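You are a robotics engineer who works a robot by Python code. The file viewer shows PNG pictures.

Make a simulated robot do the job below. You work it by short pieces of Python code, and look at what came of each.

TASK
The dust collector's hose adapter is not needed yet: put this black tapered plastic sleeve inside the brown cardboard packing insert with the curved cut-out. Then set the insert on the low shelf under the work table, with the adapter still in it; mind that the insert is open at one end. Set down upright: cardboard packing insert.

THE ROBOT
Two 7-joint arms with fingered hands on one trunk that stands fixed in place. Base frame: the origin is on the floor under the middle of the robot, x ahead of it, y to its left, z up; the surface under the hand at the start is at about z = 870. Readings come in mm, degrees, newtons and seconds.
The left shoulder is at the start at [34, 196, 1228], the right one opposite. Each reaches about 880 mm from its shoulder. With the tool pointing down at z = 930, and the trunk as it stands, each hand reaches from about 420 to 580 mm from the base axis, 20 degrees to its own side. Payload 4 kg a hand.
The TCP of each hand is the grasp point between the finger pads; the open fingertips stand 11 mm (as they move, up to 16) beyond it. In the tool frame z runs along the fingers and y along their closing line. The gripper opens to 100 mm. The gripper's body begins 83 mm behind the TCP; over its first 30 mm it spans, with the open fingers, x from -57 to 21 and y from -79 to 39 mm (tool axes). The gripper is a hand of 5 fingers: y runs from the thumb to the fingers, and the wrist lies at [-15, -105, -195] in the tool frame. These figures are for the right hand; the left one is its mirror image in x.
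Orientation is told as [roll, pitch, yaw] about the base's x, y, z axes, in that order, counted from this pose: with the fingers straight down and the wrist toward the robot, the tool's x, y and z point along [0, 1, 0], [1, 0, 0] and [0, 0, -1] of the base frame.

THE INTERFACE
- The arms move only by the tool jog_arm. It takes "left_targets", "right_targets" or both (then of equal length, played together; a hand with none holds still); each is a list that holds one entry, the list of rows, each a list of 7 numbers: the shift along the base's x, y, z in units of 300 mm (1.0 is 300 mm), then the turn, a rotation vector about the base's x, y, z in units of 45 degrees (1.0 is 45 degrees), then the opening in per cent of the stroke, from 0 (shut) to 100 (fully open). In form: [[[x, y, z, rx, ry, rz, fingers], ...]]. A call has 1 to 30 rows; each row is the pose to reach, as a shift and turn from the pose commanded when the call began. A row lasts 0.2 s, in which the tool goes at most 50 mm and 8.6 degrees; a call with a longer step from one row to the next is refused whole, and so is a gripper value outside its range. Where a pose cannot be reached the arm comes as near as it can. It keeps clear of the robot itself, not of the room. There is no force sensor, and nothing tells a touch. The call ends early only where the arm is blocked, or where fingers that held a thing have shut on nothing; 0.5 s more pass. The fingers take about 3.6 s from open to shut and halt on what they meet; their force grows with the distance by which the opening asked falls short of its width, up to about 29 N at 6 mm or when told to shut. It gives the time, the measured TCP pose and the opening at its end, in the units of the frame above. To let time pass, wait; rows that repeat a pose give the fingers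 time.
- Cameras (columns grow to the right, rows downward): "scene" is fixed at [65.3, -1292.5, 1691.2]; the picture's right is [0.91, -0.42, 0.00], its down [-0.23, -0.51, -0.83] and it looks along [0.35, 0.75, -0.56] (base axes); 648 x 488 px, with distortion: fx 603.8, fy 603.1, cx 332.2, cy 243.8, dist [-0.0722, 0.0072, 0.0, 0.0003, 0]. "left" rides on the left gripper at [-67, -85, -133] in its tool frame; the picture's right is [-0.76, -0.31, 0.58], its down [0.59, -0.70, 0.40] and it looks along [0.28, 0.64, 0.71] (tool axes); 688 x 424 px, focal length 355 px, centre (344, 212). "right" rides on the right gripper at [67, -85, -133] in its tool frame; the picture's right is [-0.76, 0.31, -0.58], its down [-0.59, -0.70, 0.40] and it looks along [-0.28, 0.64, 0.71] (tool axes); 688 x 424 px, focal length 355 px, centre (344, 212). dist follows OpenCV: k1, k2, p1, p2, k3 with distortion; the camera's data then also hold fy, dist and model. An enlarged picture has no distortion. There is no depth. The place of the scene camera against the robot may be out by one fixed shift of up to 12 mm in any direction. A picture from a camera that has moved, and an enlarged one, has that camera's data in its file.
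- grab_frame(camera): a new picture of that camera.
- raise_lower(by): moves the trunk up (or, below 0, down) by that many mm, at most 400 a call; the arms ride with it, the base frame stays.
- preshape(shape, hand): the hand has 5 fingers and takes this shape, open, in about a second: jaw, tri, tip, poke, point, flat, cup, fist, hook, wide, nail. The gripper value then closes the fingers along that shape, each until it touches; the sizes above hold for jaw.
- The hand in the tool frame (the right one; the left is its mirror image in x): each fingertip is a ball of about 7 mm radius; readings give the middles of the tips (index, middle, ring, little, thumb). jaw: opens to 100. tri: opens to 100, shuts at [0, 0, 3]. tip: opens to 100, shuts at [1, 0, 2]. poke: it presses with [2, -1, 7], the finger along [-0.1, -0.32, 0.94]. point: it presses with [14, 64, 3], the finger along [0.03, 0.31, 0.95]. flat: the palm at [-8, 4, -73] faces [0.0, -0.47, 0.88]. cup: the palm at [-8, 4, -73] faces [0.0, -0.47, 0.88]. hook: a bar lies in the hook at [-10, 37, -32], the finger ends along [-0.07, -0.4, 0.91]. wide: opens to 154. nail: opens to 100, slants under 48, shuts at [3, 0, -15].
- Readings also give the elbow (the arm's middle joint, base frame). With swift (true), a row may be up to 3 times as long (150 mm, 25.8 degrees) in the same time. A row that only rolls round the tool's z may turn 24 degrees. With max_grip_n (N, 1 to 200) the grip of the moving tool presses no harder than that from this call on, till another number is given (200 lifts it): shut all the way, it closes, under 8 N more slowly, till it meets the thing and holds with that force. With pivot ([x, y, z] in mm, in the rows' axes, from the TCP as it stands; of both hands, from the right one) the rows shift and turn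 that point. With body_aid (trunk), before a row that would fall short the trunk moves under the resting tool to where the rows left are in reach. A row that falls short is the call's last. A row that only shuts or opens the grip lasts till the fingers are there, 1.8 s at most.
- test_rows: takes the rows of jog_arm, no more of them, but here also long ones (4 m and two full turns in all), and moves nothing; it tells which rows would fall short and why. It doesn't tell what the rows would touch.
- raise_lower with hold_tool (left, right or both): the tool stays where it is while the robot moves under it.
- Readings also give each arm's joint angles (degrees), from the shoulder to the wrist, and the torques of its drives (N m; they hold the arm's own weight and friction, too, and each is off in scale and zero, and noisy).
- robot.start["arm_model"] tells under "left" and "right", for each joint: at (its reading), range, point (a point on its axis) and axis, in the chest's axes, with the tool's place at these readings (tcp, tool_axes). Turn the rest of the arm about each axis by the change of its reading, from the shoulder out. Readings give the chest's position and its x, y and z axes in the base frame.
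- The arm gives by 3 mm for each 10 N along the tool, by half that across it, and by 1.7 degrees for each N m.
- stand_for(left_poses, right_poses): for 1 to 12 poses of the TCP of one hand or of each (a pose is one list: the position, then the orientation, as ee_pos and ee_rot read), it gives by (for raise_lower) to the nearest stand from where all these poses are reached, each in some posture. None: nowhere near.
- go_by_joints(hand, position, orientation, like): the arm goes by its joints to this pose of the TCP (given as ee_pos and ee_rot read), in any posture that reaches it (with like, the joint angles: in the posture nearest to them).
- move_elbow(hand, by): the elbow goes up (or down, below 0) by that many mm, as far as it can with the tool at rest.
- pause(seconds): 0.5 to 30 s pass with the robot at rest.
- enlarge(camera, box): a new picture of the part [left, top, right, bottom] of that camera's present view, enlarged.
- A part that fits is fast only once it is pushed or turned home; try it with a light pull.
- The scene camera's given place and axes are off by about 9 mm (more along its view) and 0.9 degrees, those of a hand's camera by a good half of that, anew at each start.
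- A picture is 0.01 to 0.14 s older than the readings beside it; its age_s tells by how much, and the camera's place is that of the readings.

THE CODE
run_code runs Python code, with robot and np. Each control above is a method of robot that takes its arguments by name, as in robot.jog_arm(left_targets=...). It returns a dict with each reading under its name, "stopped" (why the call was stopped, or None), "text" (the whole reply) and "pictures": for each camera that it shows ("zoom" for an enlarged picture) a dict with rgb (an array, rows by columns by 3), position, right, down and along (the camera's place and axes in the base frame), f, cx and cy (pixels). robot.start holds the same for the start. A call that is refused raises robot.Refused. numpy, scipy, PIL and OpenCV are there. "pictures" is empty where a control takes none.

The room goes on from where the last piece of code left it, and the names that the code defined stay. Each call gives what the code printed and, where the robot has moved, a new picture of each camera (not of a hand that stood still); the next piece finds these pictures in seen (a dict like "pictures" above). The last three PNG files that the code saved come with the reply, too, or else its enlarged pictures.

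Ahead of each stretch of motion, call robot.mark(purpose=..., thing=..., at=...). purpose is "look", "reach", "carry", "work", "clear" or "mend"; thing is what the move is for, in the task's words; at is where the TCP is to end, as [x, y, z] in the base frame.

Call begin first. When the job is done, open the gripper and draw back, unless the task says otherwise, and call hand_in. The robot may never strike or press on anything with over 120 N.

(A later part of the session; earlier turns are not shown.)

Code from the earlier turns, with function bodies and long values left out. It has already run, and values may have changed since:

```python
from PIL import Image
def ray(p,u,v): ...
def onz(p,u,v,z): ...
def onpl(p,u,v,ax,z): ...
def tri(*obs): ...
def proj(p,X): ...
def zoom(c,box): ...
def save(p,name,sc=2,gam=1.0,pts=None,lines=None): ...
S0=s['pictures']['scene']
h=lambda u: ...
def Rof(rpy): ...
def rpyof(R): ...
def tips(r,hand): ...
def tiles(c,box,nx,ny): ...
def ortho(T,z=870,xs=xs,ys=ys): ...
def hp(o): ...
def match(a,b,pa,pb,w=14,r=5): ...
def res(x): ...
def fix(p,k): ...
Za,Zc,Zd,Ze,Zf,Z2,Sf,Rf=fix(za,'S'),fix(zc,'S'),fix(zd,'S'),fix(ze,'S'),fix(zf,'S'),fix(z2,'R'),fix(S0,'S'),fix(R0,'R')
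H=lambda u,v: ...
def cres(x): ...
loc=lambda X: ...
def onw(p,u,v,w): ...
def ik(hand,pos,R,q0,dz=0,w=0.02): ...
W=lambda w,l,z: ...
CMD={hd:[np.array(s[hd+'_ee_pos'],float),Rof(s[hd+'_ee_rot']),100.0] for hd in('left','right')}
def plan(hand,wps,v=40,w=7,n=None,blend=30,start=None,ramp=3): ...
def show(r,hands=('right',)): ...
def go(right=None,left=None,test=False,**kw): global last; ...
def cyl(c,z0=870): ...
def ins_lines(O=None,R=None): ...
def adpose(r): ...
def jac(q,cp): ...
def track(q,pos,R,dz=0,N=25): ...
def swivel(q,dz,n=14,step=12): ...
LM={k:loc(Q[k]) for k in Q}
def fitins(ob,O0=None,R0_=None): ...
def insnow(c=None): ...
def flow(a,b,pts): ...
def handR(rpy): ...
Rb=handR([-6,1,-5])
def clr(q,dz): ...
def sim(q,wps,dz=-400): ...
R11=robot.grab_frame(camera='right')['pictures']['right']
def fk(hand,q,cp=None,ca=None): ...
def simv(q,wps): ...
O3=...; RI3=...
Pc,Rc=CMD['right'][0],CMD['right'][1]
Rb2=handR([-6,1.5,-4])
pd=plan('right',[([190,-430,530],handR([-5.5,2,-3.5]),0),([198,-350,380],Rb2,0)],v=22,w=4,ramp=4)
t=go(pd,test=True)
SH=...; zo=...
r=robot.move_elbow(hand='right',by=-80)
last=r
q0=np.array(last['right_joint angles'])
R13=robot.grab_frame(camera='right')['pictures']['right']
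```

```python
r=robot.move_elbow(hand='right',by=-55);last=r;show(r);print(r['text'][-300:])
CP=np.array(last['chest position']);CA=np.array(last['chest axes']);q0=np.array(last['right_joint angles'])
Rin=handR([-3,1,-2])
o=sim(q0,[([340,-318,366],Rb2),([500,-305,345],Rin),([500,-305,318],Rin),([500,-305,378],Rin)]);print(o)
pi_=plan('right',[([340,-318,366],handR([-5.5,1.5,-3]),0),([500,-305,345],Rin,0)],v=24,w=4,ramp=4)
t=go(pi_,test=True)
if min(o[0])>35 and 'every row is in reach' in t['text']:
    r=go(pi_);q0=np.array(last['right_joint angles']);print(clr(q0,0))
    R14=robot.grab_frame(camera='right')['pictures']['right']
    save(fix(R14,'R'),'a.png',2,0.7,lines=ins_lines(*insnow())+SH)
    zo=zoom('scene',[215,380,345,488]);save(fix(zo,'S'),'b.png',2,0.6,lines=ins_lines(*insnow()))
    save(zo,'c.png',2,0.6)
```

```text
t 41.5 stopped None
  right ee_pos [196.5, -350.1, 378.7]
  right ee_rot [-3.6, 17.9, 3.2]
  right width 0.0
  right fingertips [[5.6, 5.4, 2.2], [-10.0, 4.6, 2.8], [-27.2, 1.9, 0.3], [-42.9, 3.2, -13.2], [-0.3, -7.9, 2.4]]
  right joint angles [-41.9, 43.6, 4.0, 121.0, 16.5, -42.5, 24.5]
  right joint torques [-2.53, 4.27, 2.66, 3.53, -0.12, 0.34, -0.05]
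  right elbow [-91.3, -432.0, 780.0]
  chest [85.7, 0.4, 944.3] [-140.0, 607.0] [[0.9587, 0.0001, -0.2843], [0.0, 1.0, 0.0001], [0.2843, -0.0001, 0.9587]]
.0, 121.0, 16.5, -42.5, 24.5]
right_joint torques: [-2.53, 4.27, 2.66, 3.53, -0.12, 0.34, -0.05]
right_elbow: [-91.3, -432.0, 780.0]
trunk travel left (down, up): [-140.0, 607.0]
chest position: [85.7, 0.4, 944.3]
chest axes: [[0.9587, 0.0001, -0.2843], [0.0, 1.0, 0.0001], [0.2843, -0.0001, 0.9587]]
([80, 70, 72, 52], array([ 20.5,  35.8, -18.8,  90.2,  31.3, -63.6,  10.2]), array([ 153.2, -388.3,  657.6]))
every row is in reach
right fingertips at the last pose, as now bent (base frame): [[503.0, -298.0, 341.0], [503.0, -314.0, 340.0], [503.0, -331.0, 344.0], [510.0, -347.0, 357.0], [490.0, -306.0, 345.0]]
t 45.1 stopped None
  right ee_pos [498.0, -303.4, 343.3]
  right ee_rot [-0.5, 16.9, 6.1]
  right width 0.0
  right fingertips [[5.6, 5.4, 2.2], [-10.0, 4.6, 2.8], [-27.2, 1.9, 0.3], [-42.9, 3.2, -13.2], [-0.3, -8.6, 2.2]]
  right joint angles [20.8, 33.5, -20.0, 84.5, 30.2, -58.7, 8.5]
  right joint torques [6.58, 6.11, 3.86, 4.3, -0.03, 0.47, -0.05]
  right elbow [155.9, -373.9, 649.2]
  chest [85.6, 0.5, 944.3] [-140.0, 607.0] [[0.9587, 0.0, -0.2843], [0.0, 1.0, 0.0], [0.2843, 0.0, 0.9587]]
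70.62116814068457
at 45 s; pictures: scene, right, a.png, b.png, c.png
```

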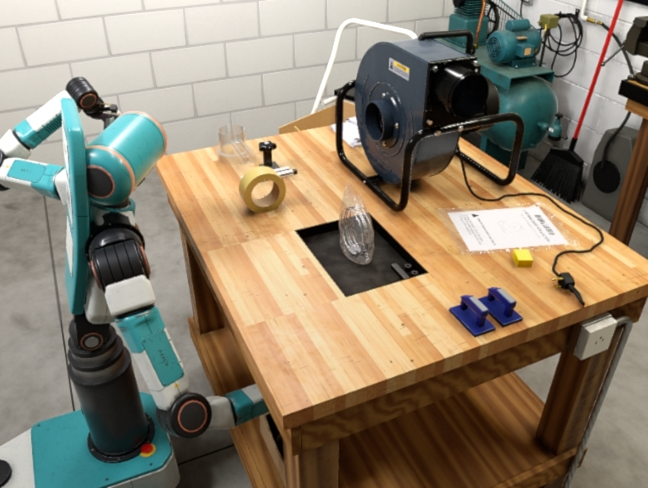

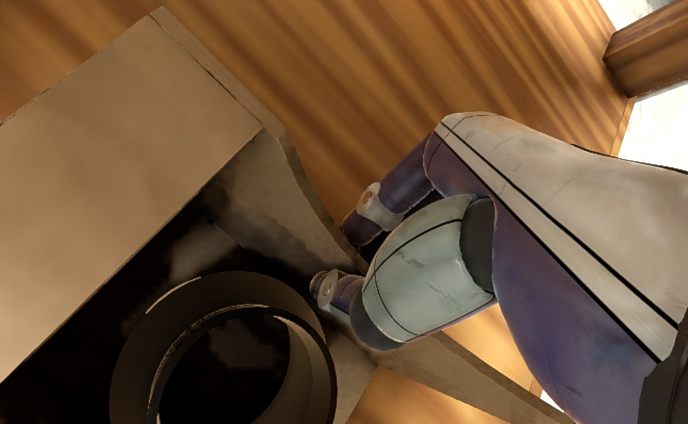

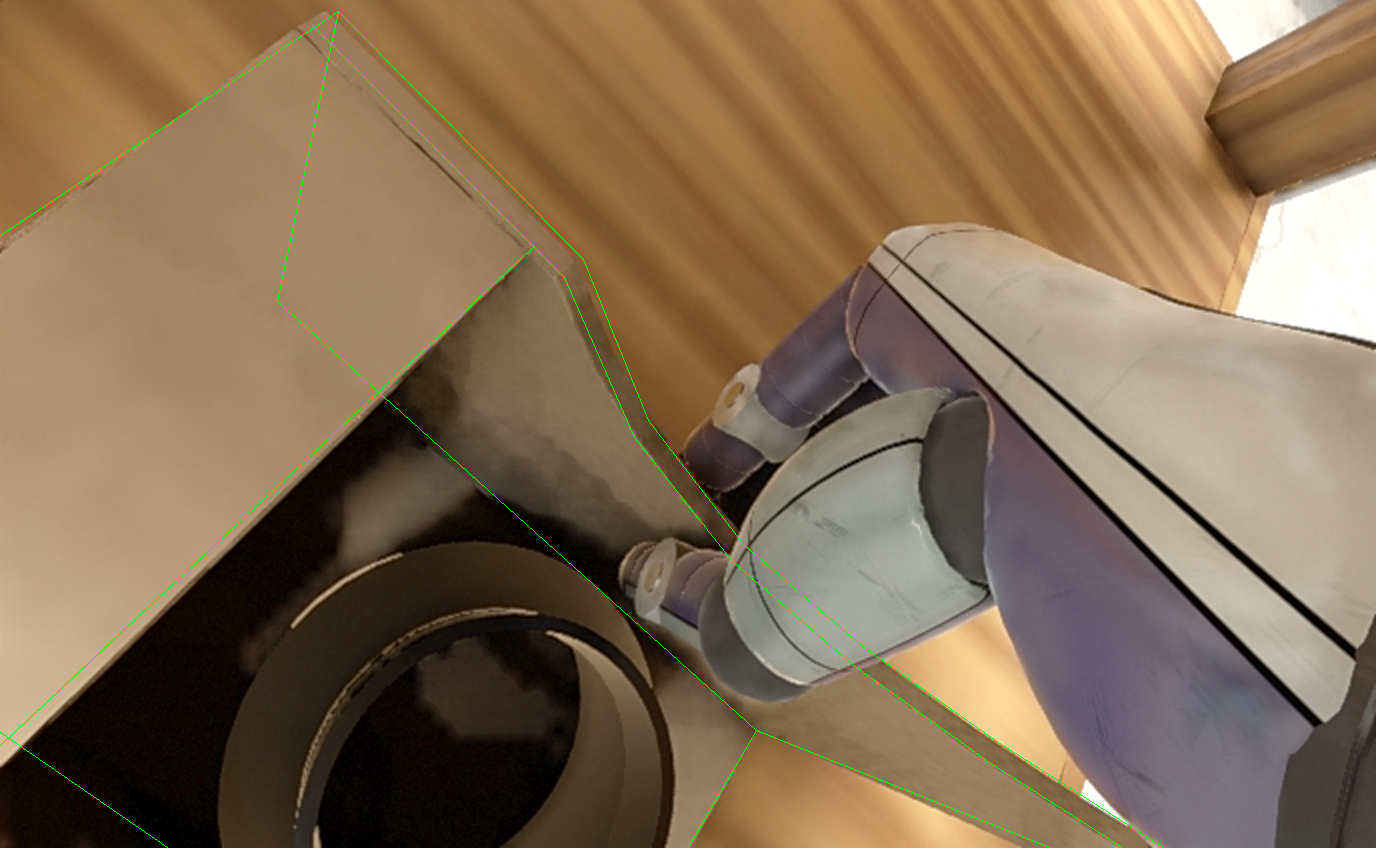

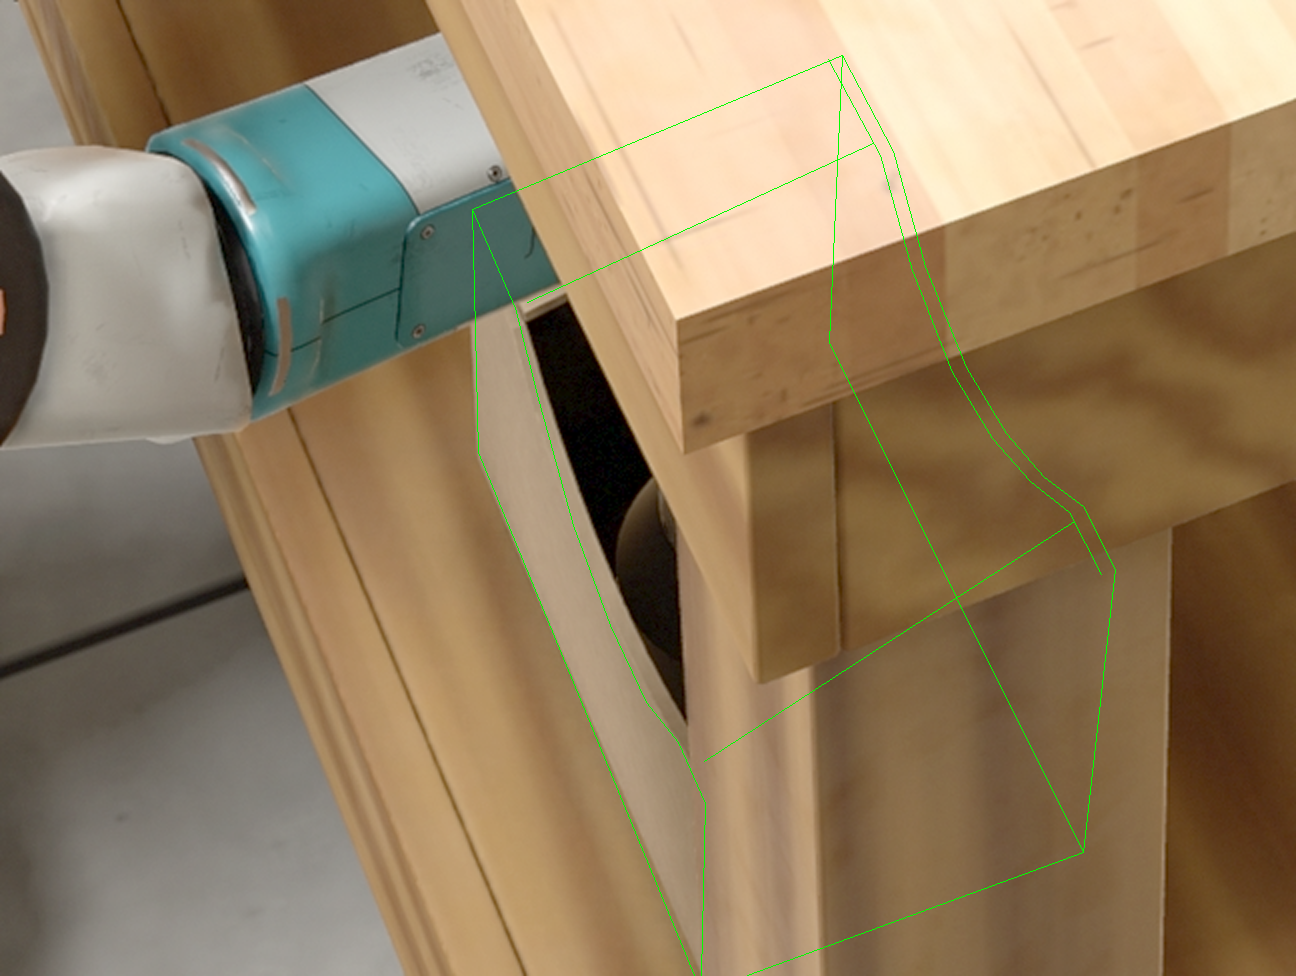

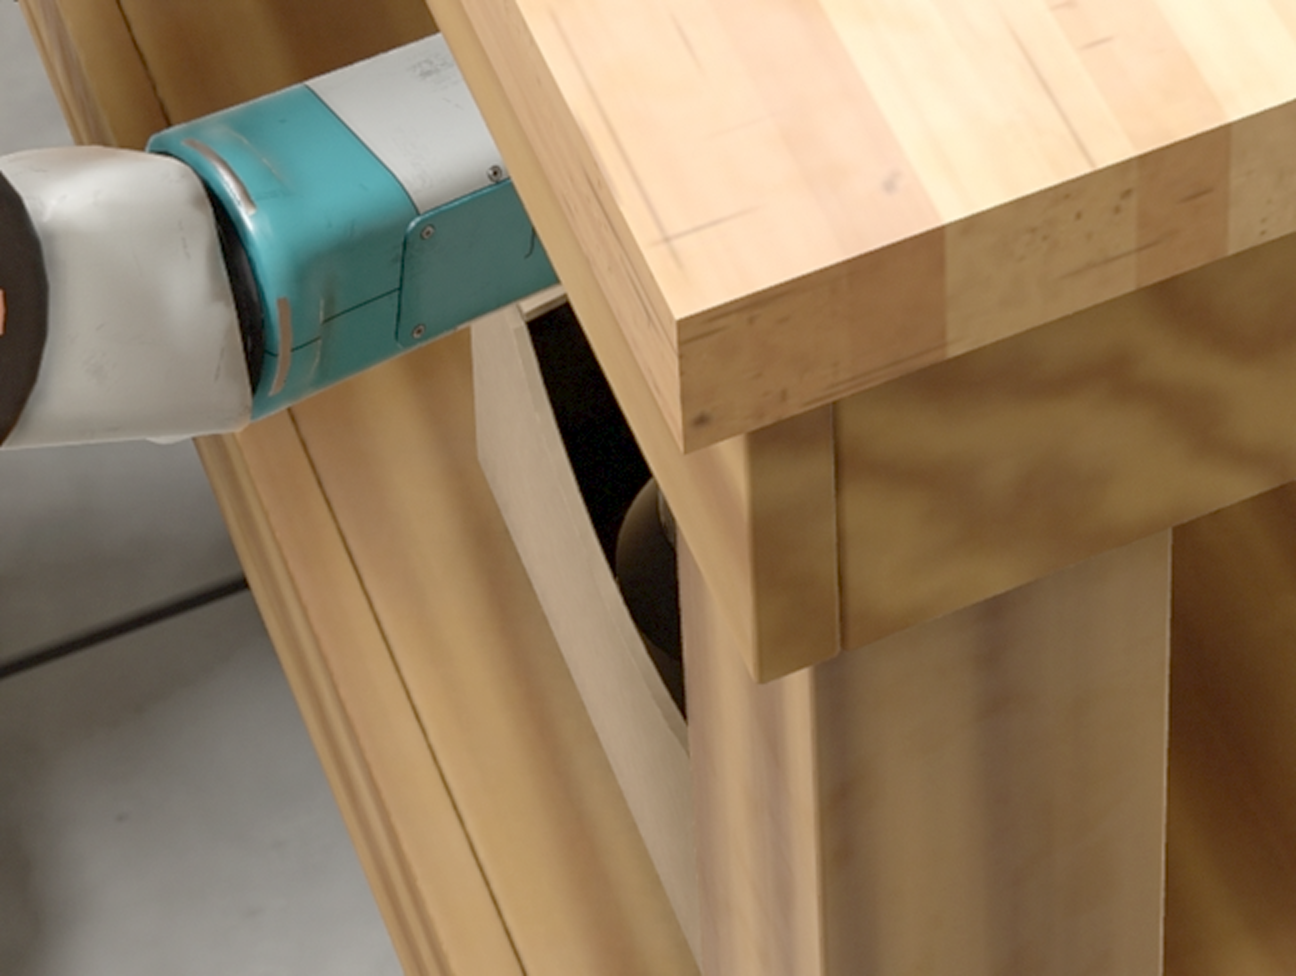

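```python
F14=fix(R14,'R')
print(tri((F14,*H(1257,197)),(Ze,*H(802,797))),tri((F14,*H(1205,118)),(Ze,*H(695,690))))
O4,RI4=fitins([(fix(zo,'S'),dict(M=(478,458),C=(523,309))),(F14,dict(D=(528,254),B=(326,11),H2=(756,731)))],*insnow())
print('tcp in insert',(np.array(last['right_ee_pos'])-O4)@RI4)
r=go(plan('right',[([500,-305,320],handR([-1.5,0.5,-2]),0)],v=6,ramp=2))
R15=robot.grab_frame(camera='right')['pictures']['right']
save(fix(R15,'R'),'a.png',2,0.7,lines=ins_lines(*insnow())+SH)
zp=zoom('scene',[215,380,345,488]);save(fix(zp,'S'),'b.png',2,0.6,lines=ins_lines(*insnow()))
save(zp,'c.png',2,0.6)
```

```text
(array([1122.7, -608.7,  229.8]), [1.0, 1.0]) (array([1120.6, -522.3,  228.3]), [3.4, 3.4])
O [ 373.9 -405.2  260.5] rpy [-2.5  0.1 -1. ] res 0.5
bottom corners [[ 373.9 -405.2  260.5]
 [ 497.9 -407.2  260.3]
 [ 501.7 -184.5  250.7]
 [ 377.7 -182.4  250.9]]
tcp in insert [122.2 100.2  87.4]
t 46.7 stopped None
  right ee_pos [497.0, -306.1, 319.7]
  right ee_rot [0.8, 16.3, 6.4]
  right width 0.0
  right fingertips [[5.6, 5.4, 2.2], [-10.0, 4.6, 2.8], [-28.4, 2.0, 0.9], [-42.9, 3.2, -13.2], [1.1, -8.8, 2.9]]
  right joint angles [21.2, 32.1, -20.3, 79.0, 31.6, -53.7, 5.8]
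  right joint torques [6.5, 5.52, 3.56, 4.2, 0.03, 0.38, -0.06]
  right elbow [156.6, -371.3, 642.6]
  chest [85.7, 0.5, 944.3] [-140.0, 607.0] [[0.9587, 0.0, -0.2843], [0.0, 1.0, 0.0], [0.2843, 0.0, 0.9587]]
at 47 s; pictures: scene, right, a.png, b.png, c.png
```

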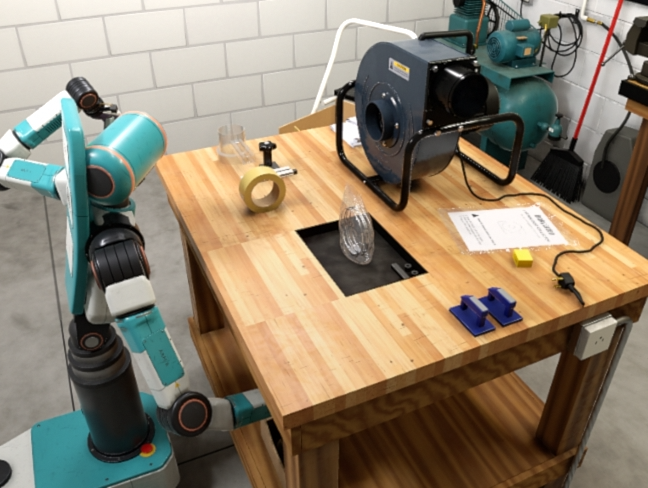

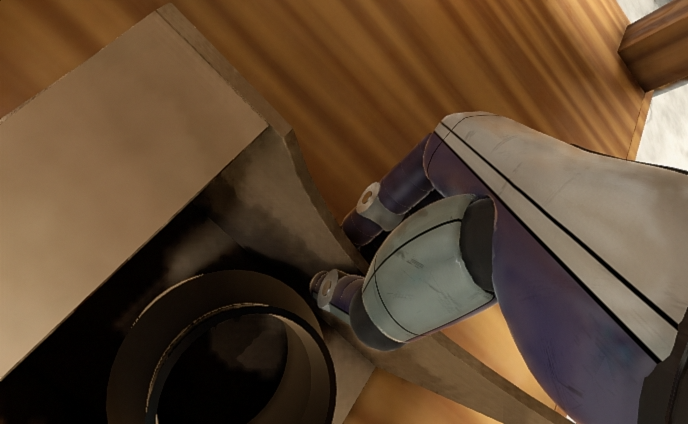

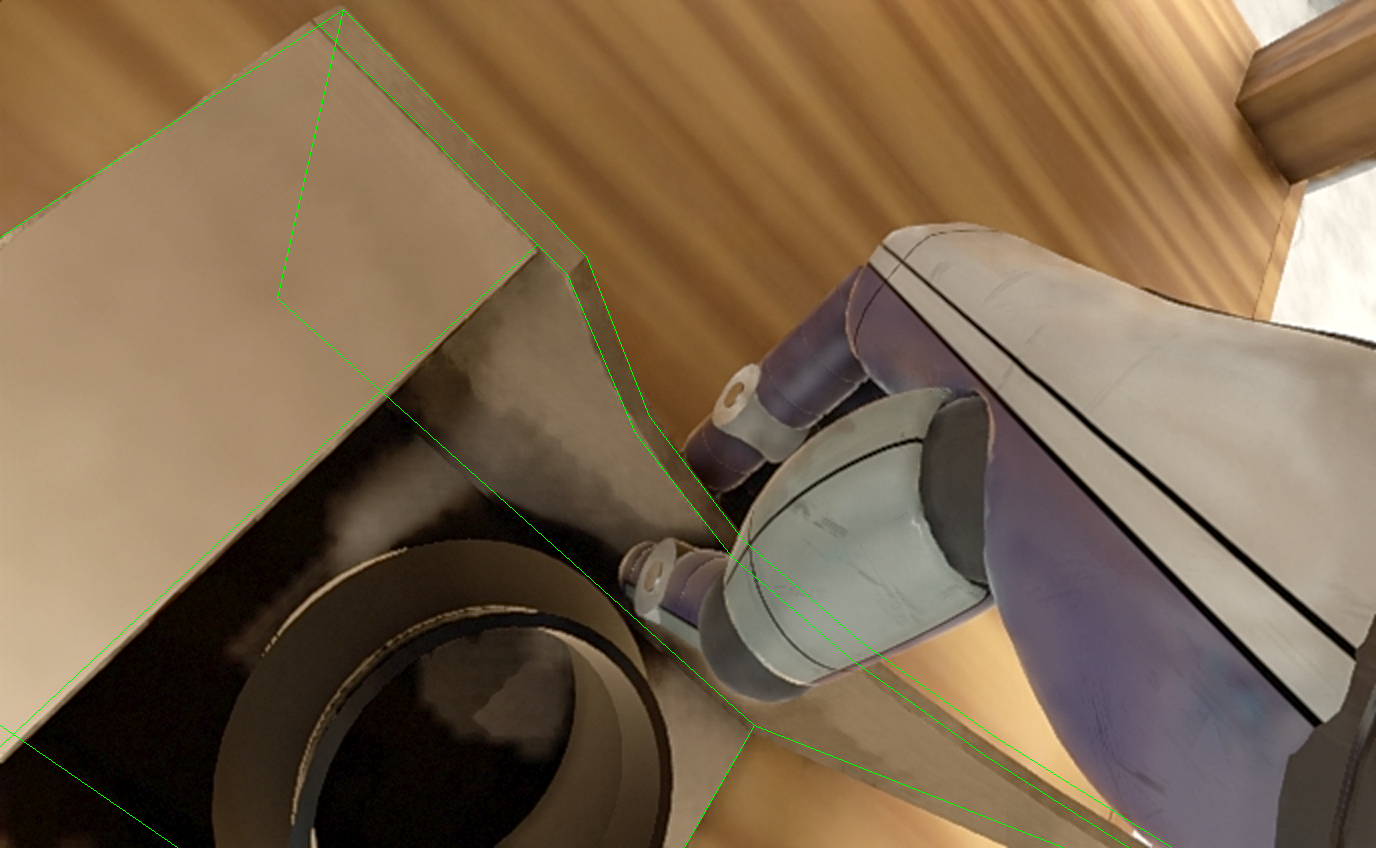

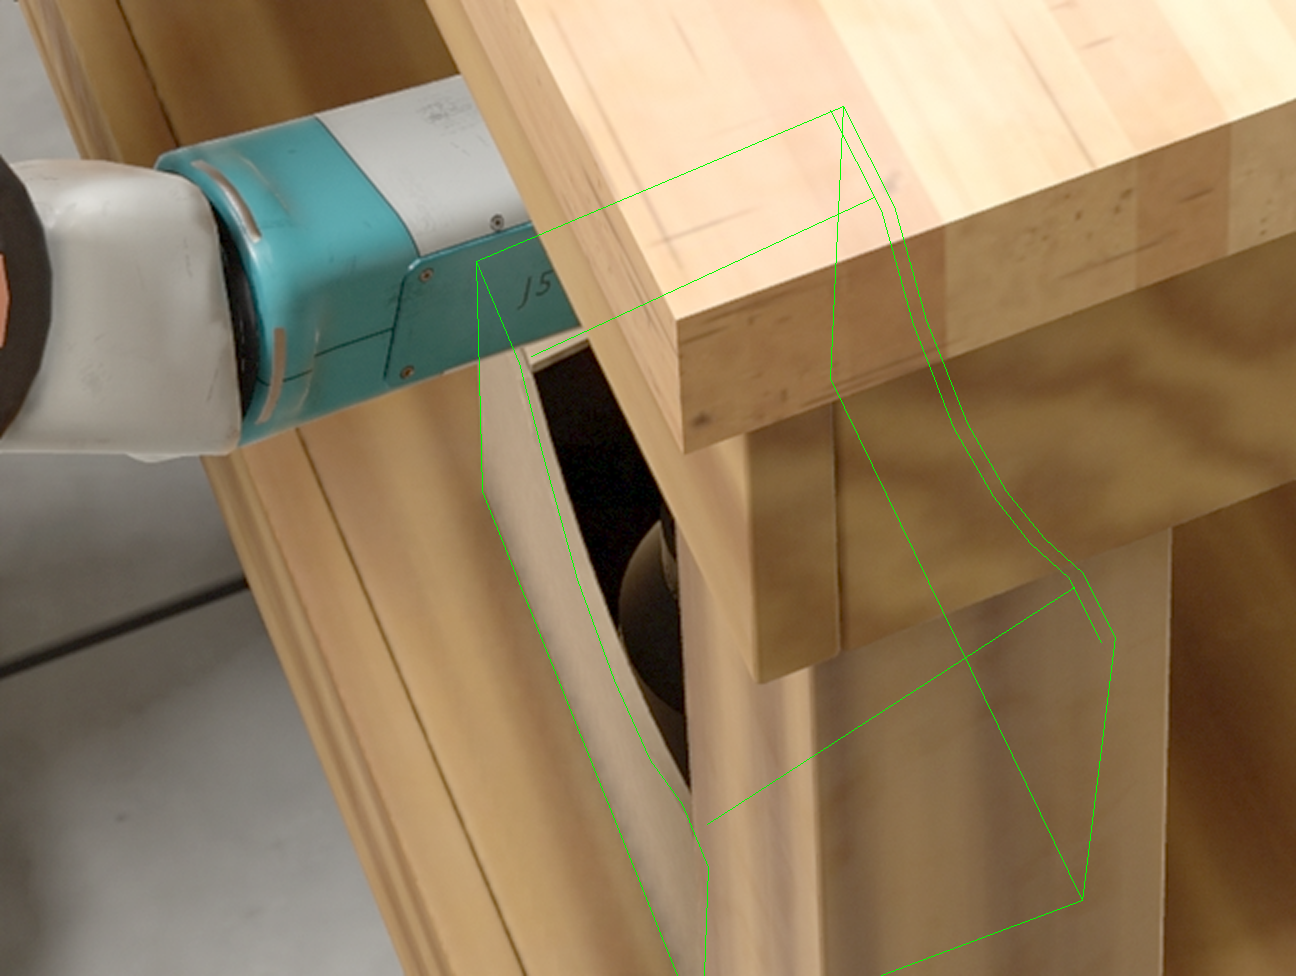

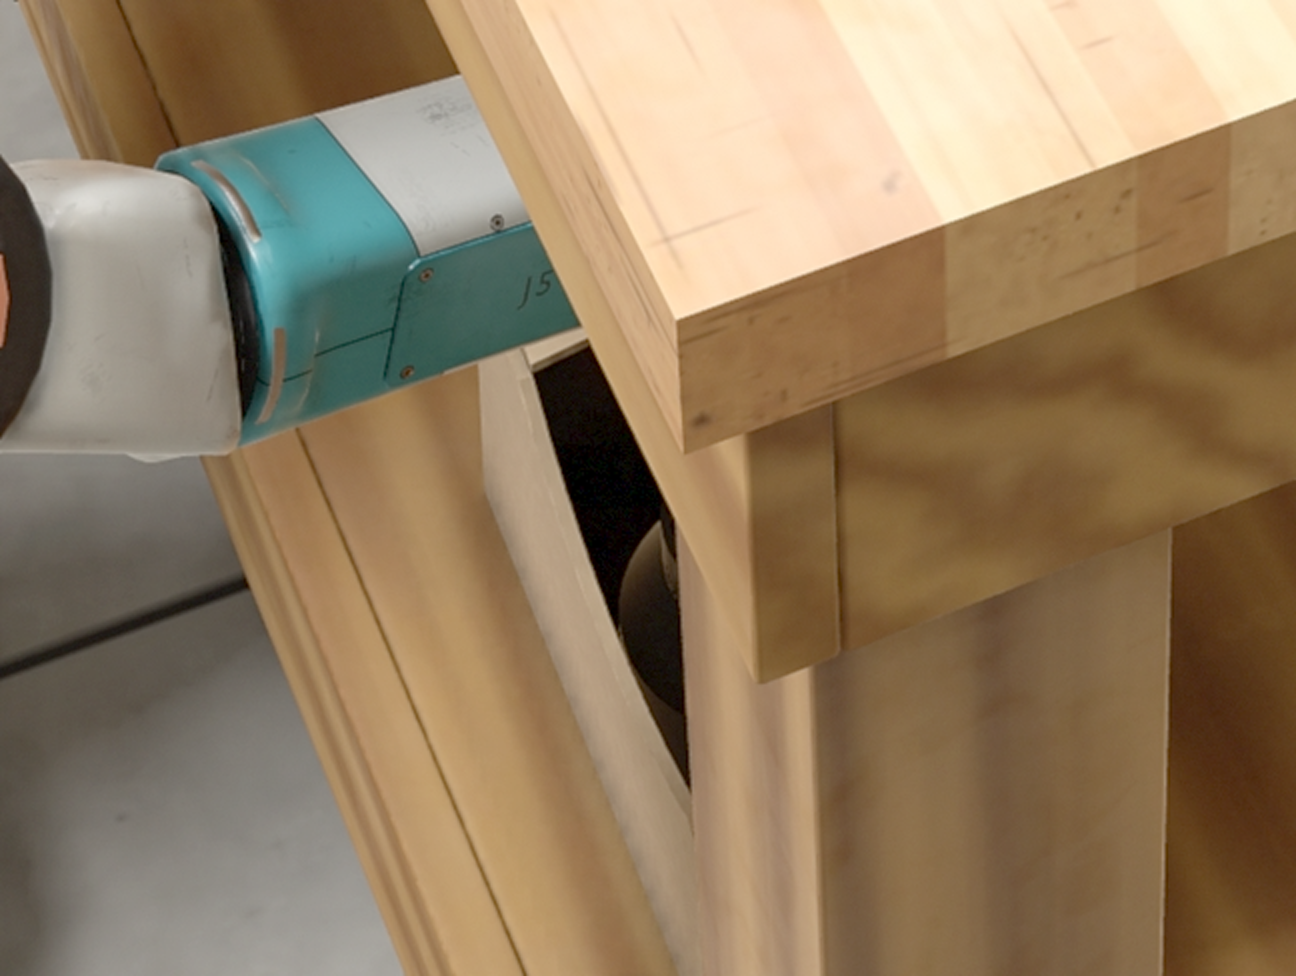

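```python
Pc,Rc=CMD['right'][0].copy(),CMD['right'][1].copy()
r=go(([[0,0,-1.5/300,0,0,0,0]],[Pc+[0,0,-1.5],Rc,0.]))
robot.mark(purpose='clear',thing='cardboard packing insert',at=[255,-340,410])
st=[CMD['right'][0],Rc,16.]
p=plan('right',[(Pc+[0,0,64],None,16)],v=18,ramp=3,start=st)
r=go(([[0,0,0,0,0,0,16]]*2+p[0],p[1]));print(clr(np.array(last['right_joint angles']),0))
R16=robot.grab_frame(camera='right')['pictures']['right']
save(R16,'a.png',2,0.6)
zp=zoom('scene',[215,380,345,488]);save(zp,'c.png',2,0.6)
```

```text
t 47.3 stopped None
  right ee_pos [498.7, -304.6, 319.1]
  right ee_rot [0.8, 16.3, 6.4]
  right width 0.0
  right fingertips [[5.6, 5.4, 2.2], [-10.0, 4.6, 2.8], [-27.2, 3.1, 0.6], [-42.9, 3.2, -13.2], [0.6, -9.0, 3.3]]
  right joint angles [21.3, 31.9, -20.5, 78.7, 31.5, -53.6, 5.7]
  right joint torques [7.2, 5.42, 3.42, 3.88, 0.01, 0.39, -0.04]
  right elbow [157.2, -368.7, 641.1]
  chest [85.7, 0.5, 944.3] [-140.0, 607.0] [[0.9587, 0.0, -0.2844], [0.0, 1.0, 0.0], [0.2844, 0.0, 0.9587]]
t 50.3 stopped None
  right ee_pos [498.0, -305.6, 382.3]
  right ee_rot [0.7, 16.3, 6.4]
  right width 17.8
  right fingertips [[5.6, 15.0, 2.5], [-11.1, 15.1, 3.9], [-27.9, 16.2, 1.7], [-42.6, 17.4, -10.9], [0.2, -15.7, 2.2]]
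  right joint angles [19.6, 36.5, -17.9, 91.7, 32.9, -63.4, 10.1]
  right joint torques [5.98, 6.37, 4.02, 3.98, 0.07, 0.4, -0.1]
  right elbow [149.9, -390.3, 659.1]
  chest [85.6, 0.5, 944.3] [-140.0, 607.0] [[0.9588, 0.0, -0.2842], [0.0, 1.0, -0.0001], [0.2842, 0.0001, 0.9588]]
48.75980347889315
at 50 s; pictures: scene, right, a.png, c.png
```

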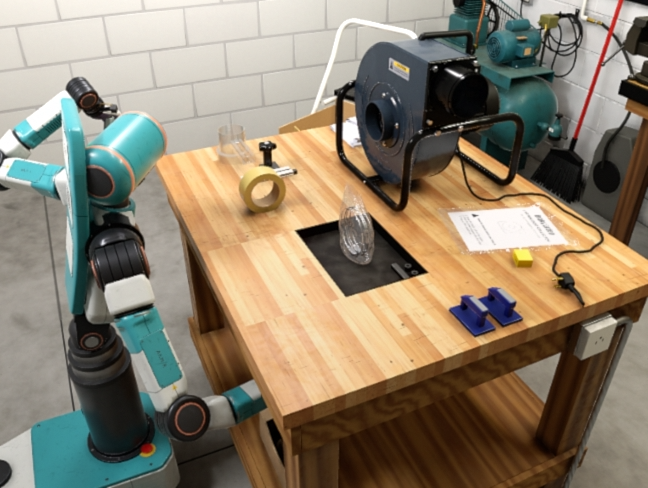

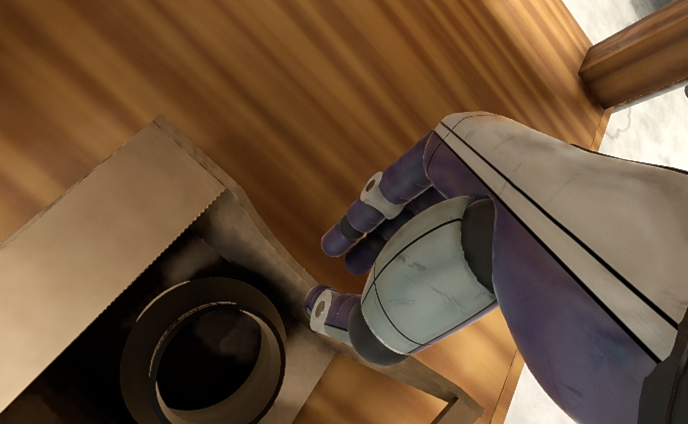

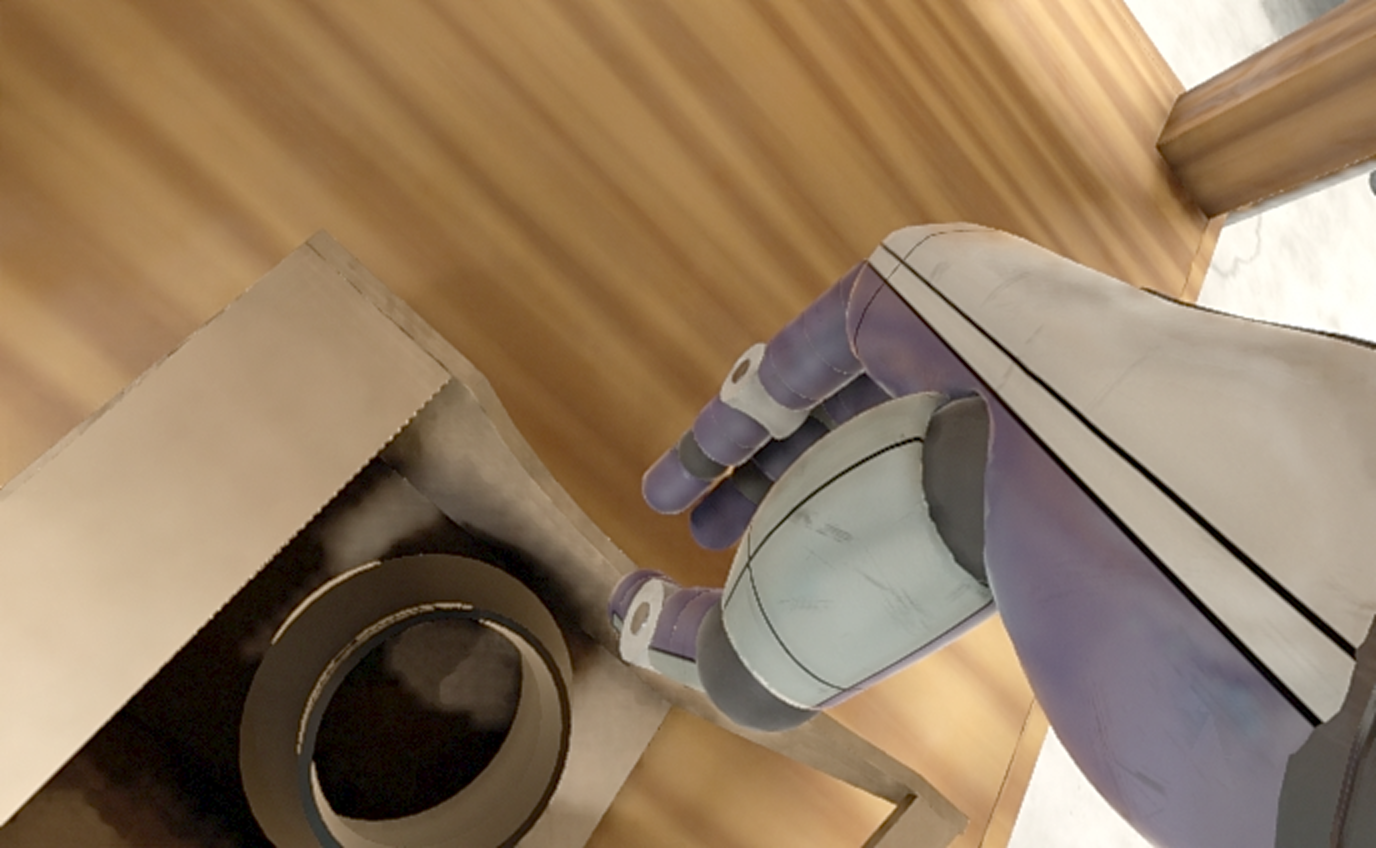

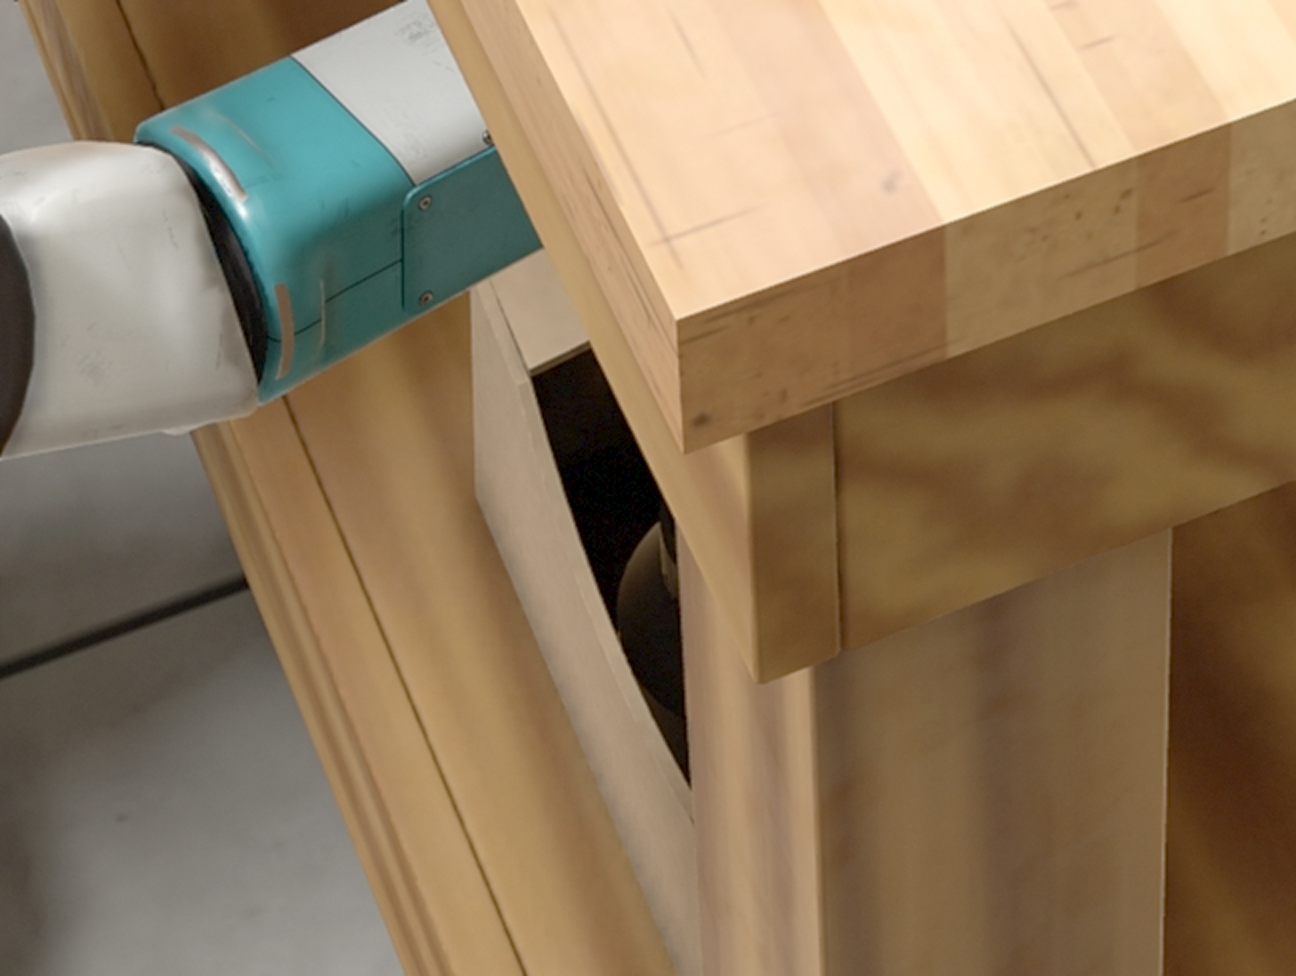

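```python
q0=np.array(last['right_joint angles'])
o=sim(q0,[([430,-308,388],Rc),([255,-340,410],Rc)]);print(o)
p=plan('right',[([430,-308,388],None,28),([255,-340,410],None,80)],v=26,ramp=3,blend=10)
if min(o[0])>30:
    r=go(p)
    R17=robot.grab_frame(camera='right')['pictures']['right'];save(R17,'a.png',2,0.6)
    zp=zoom('scene',[215,380,345,488]);save(zp,'b.png',2,0.6)
    S1=robot.grab_frame(camera='scene')['pictures']['scene']
    Image.fromarray(np.hstack([S0['rgb'],S1['rgb']])).save('c.png')
    fitins([(fix(zp,'S'),dict(M=(475,495),C=(527,369))),(fix(R16,'R'),dict(D=(451,376),B=(322,228),H2=(671,706),I=(914,791),E=(968,819)))],O4,RI4)
```

```text
([49, 49], array([-35.4,  48.1,   5.6, 122.8,  28.9, -46.6,  19.8]), array([ -55.5, -452.9,  775.1]))
t 53.2 stopped None
  right ee_pos [253.2, -339.7, 409.9]
  right ee_rot [0.9, 16.1, 6.4]
  right width 66.4
  right fingertips [[6.1, 41.1, 4.0], [-10.2, 39.7, 3.5], [-28.6, 41.6, 1.1], [-43.1, 41.4, -14.6], [0.0, -41.1, 3.6]]
  right joint angles [-35.8, 47.8, 5.8, 123.1, 28.6, -46.6, 20.0]
  right joint torques [-0.99, 5.09, 3.07, 3.25, 0.02, 0.37, -0.09]
  right elbow [-55.3, -454.0, 773.5]
  chest [85.6, 0.5, 944.3] [-140.0, 607.0] [[0.9588, 0.0, -0.2842], [0.0, 1.0, 0.0], [0.2842, 0.0, 0.9588]]
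O [ 372.7 -401.5  229.8] rpy [-0.7  0.3 -1. ] res 0.8
bottom corners [[ 372.7 -401.5  229.8]
 [ 496.7 -403.7  229.1]
 [ 500.6 -180.8  226.3]
 [ 376.7 -178.6  227. ]]
at 53 s; pictures: scene, right, a.png, b.png, c.png
```

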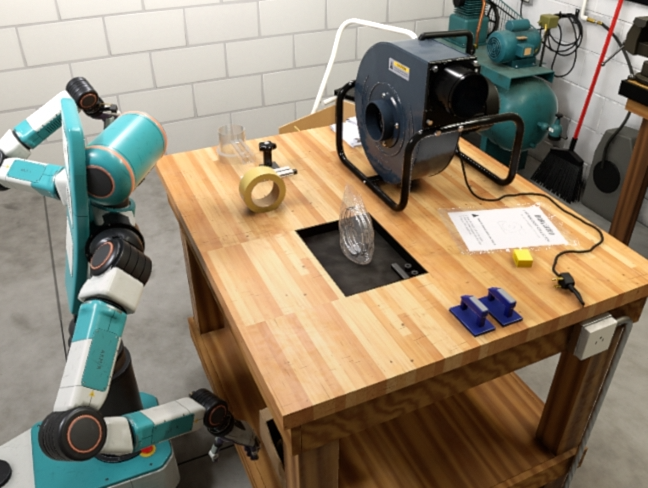

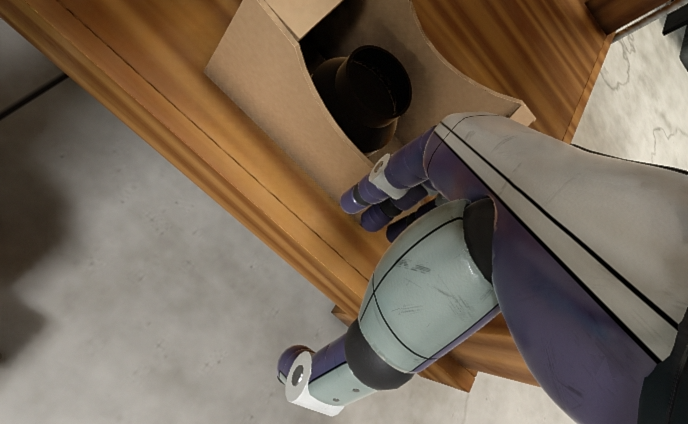

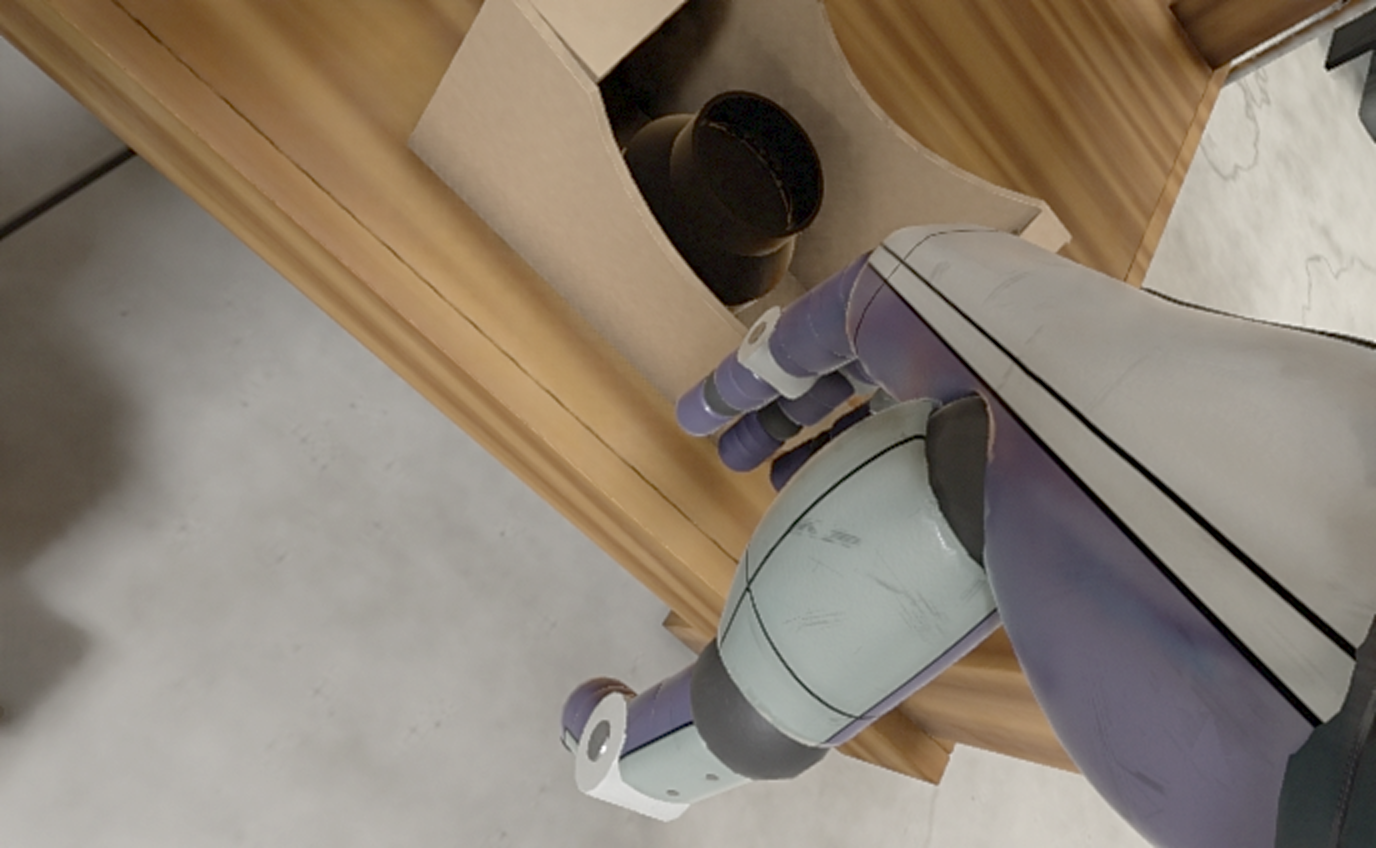

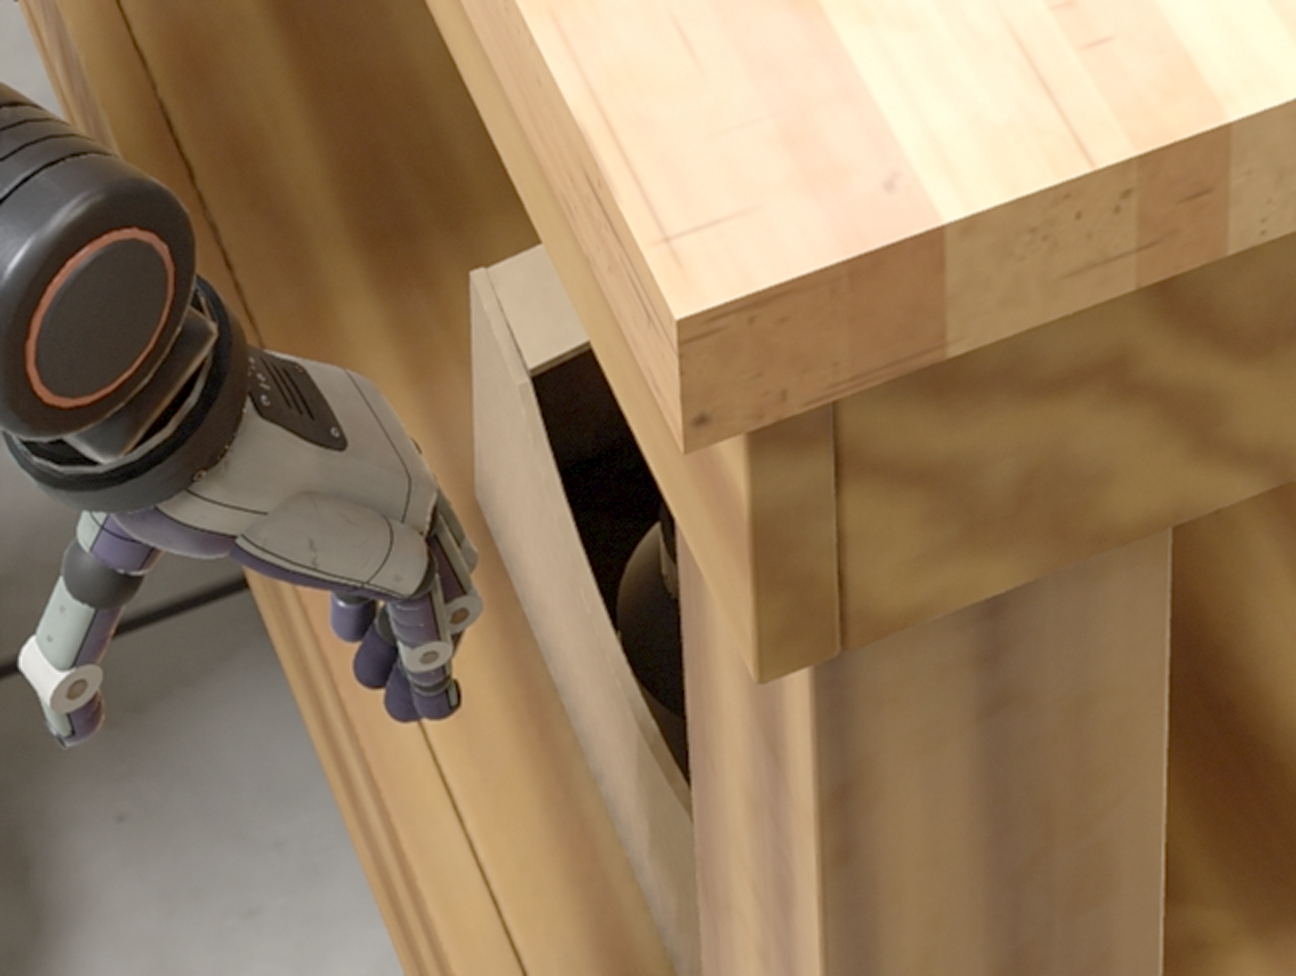

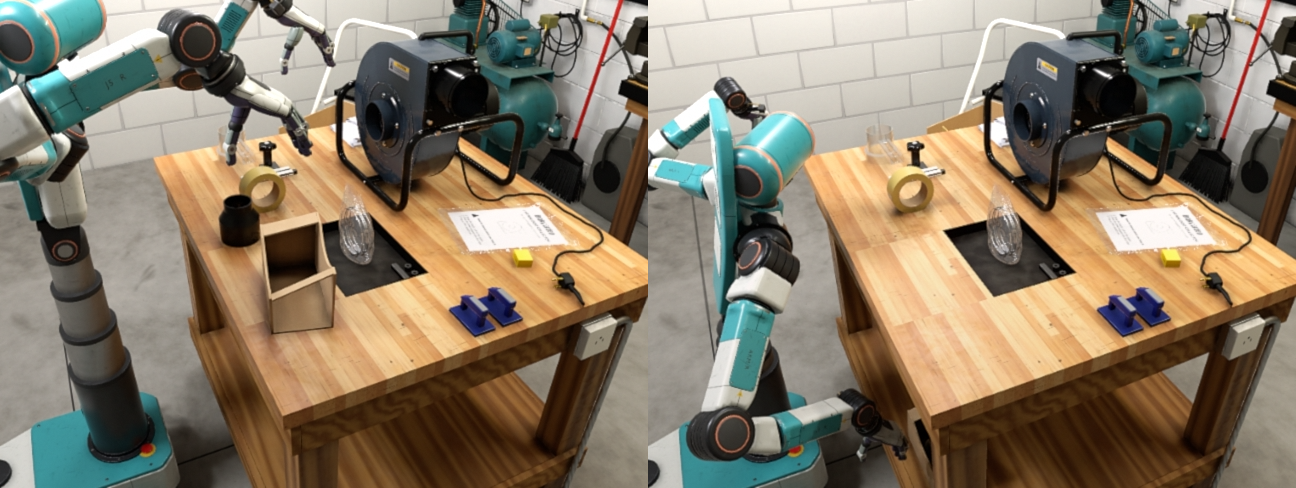

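Request:
hand_in()

```text
Handed in.
```

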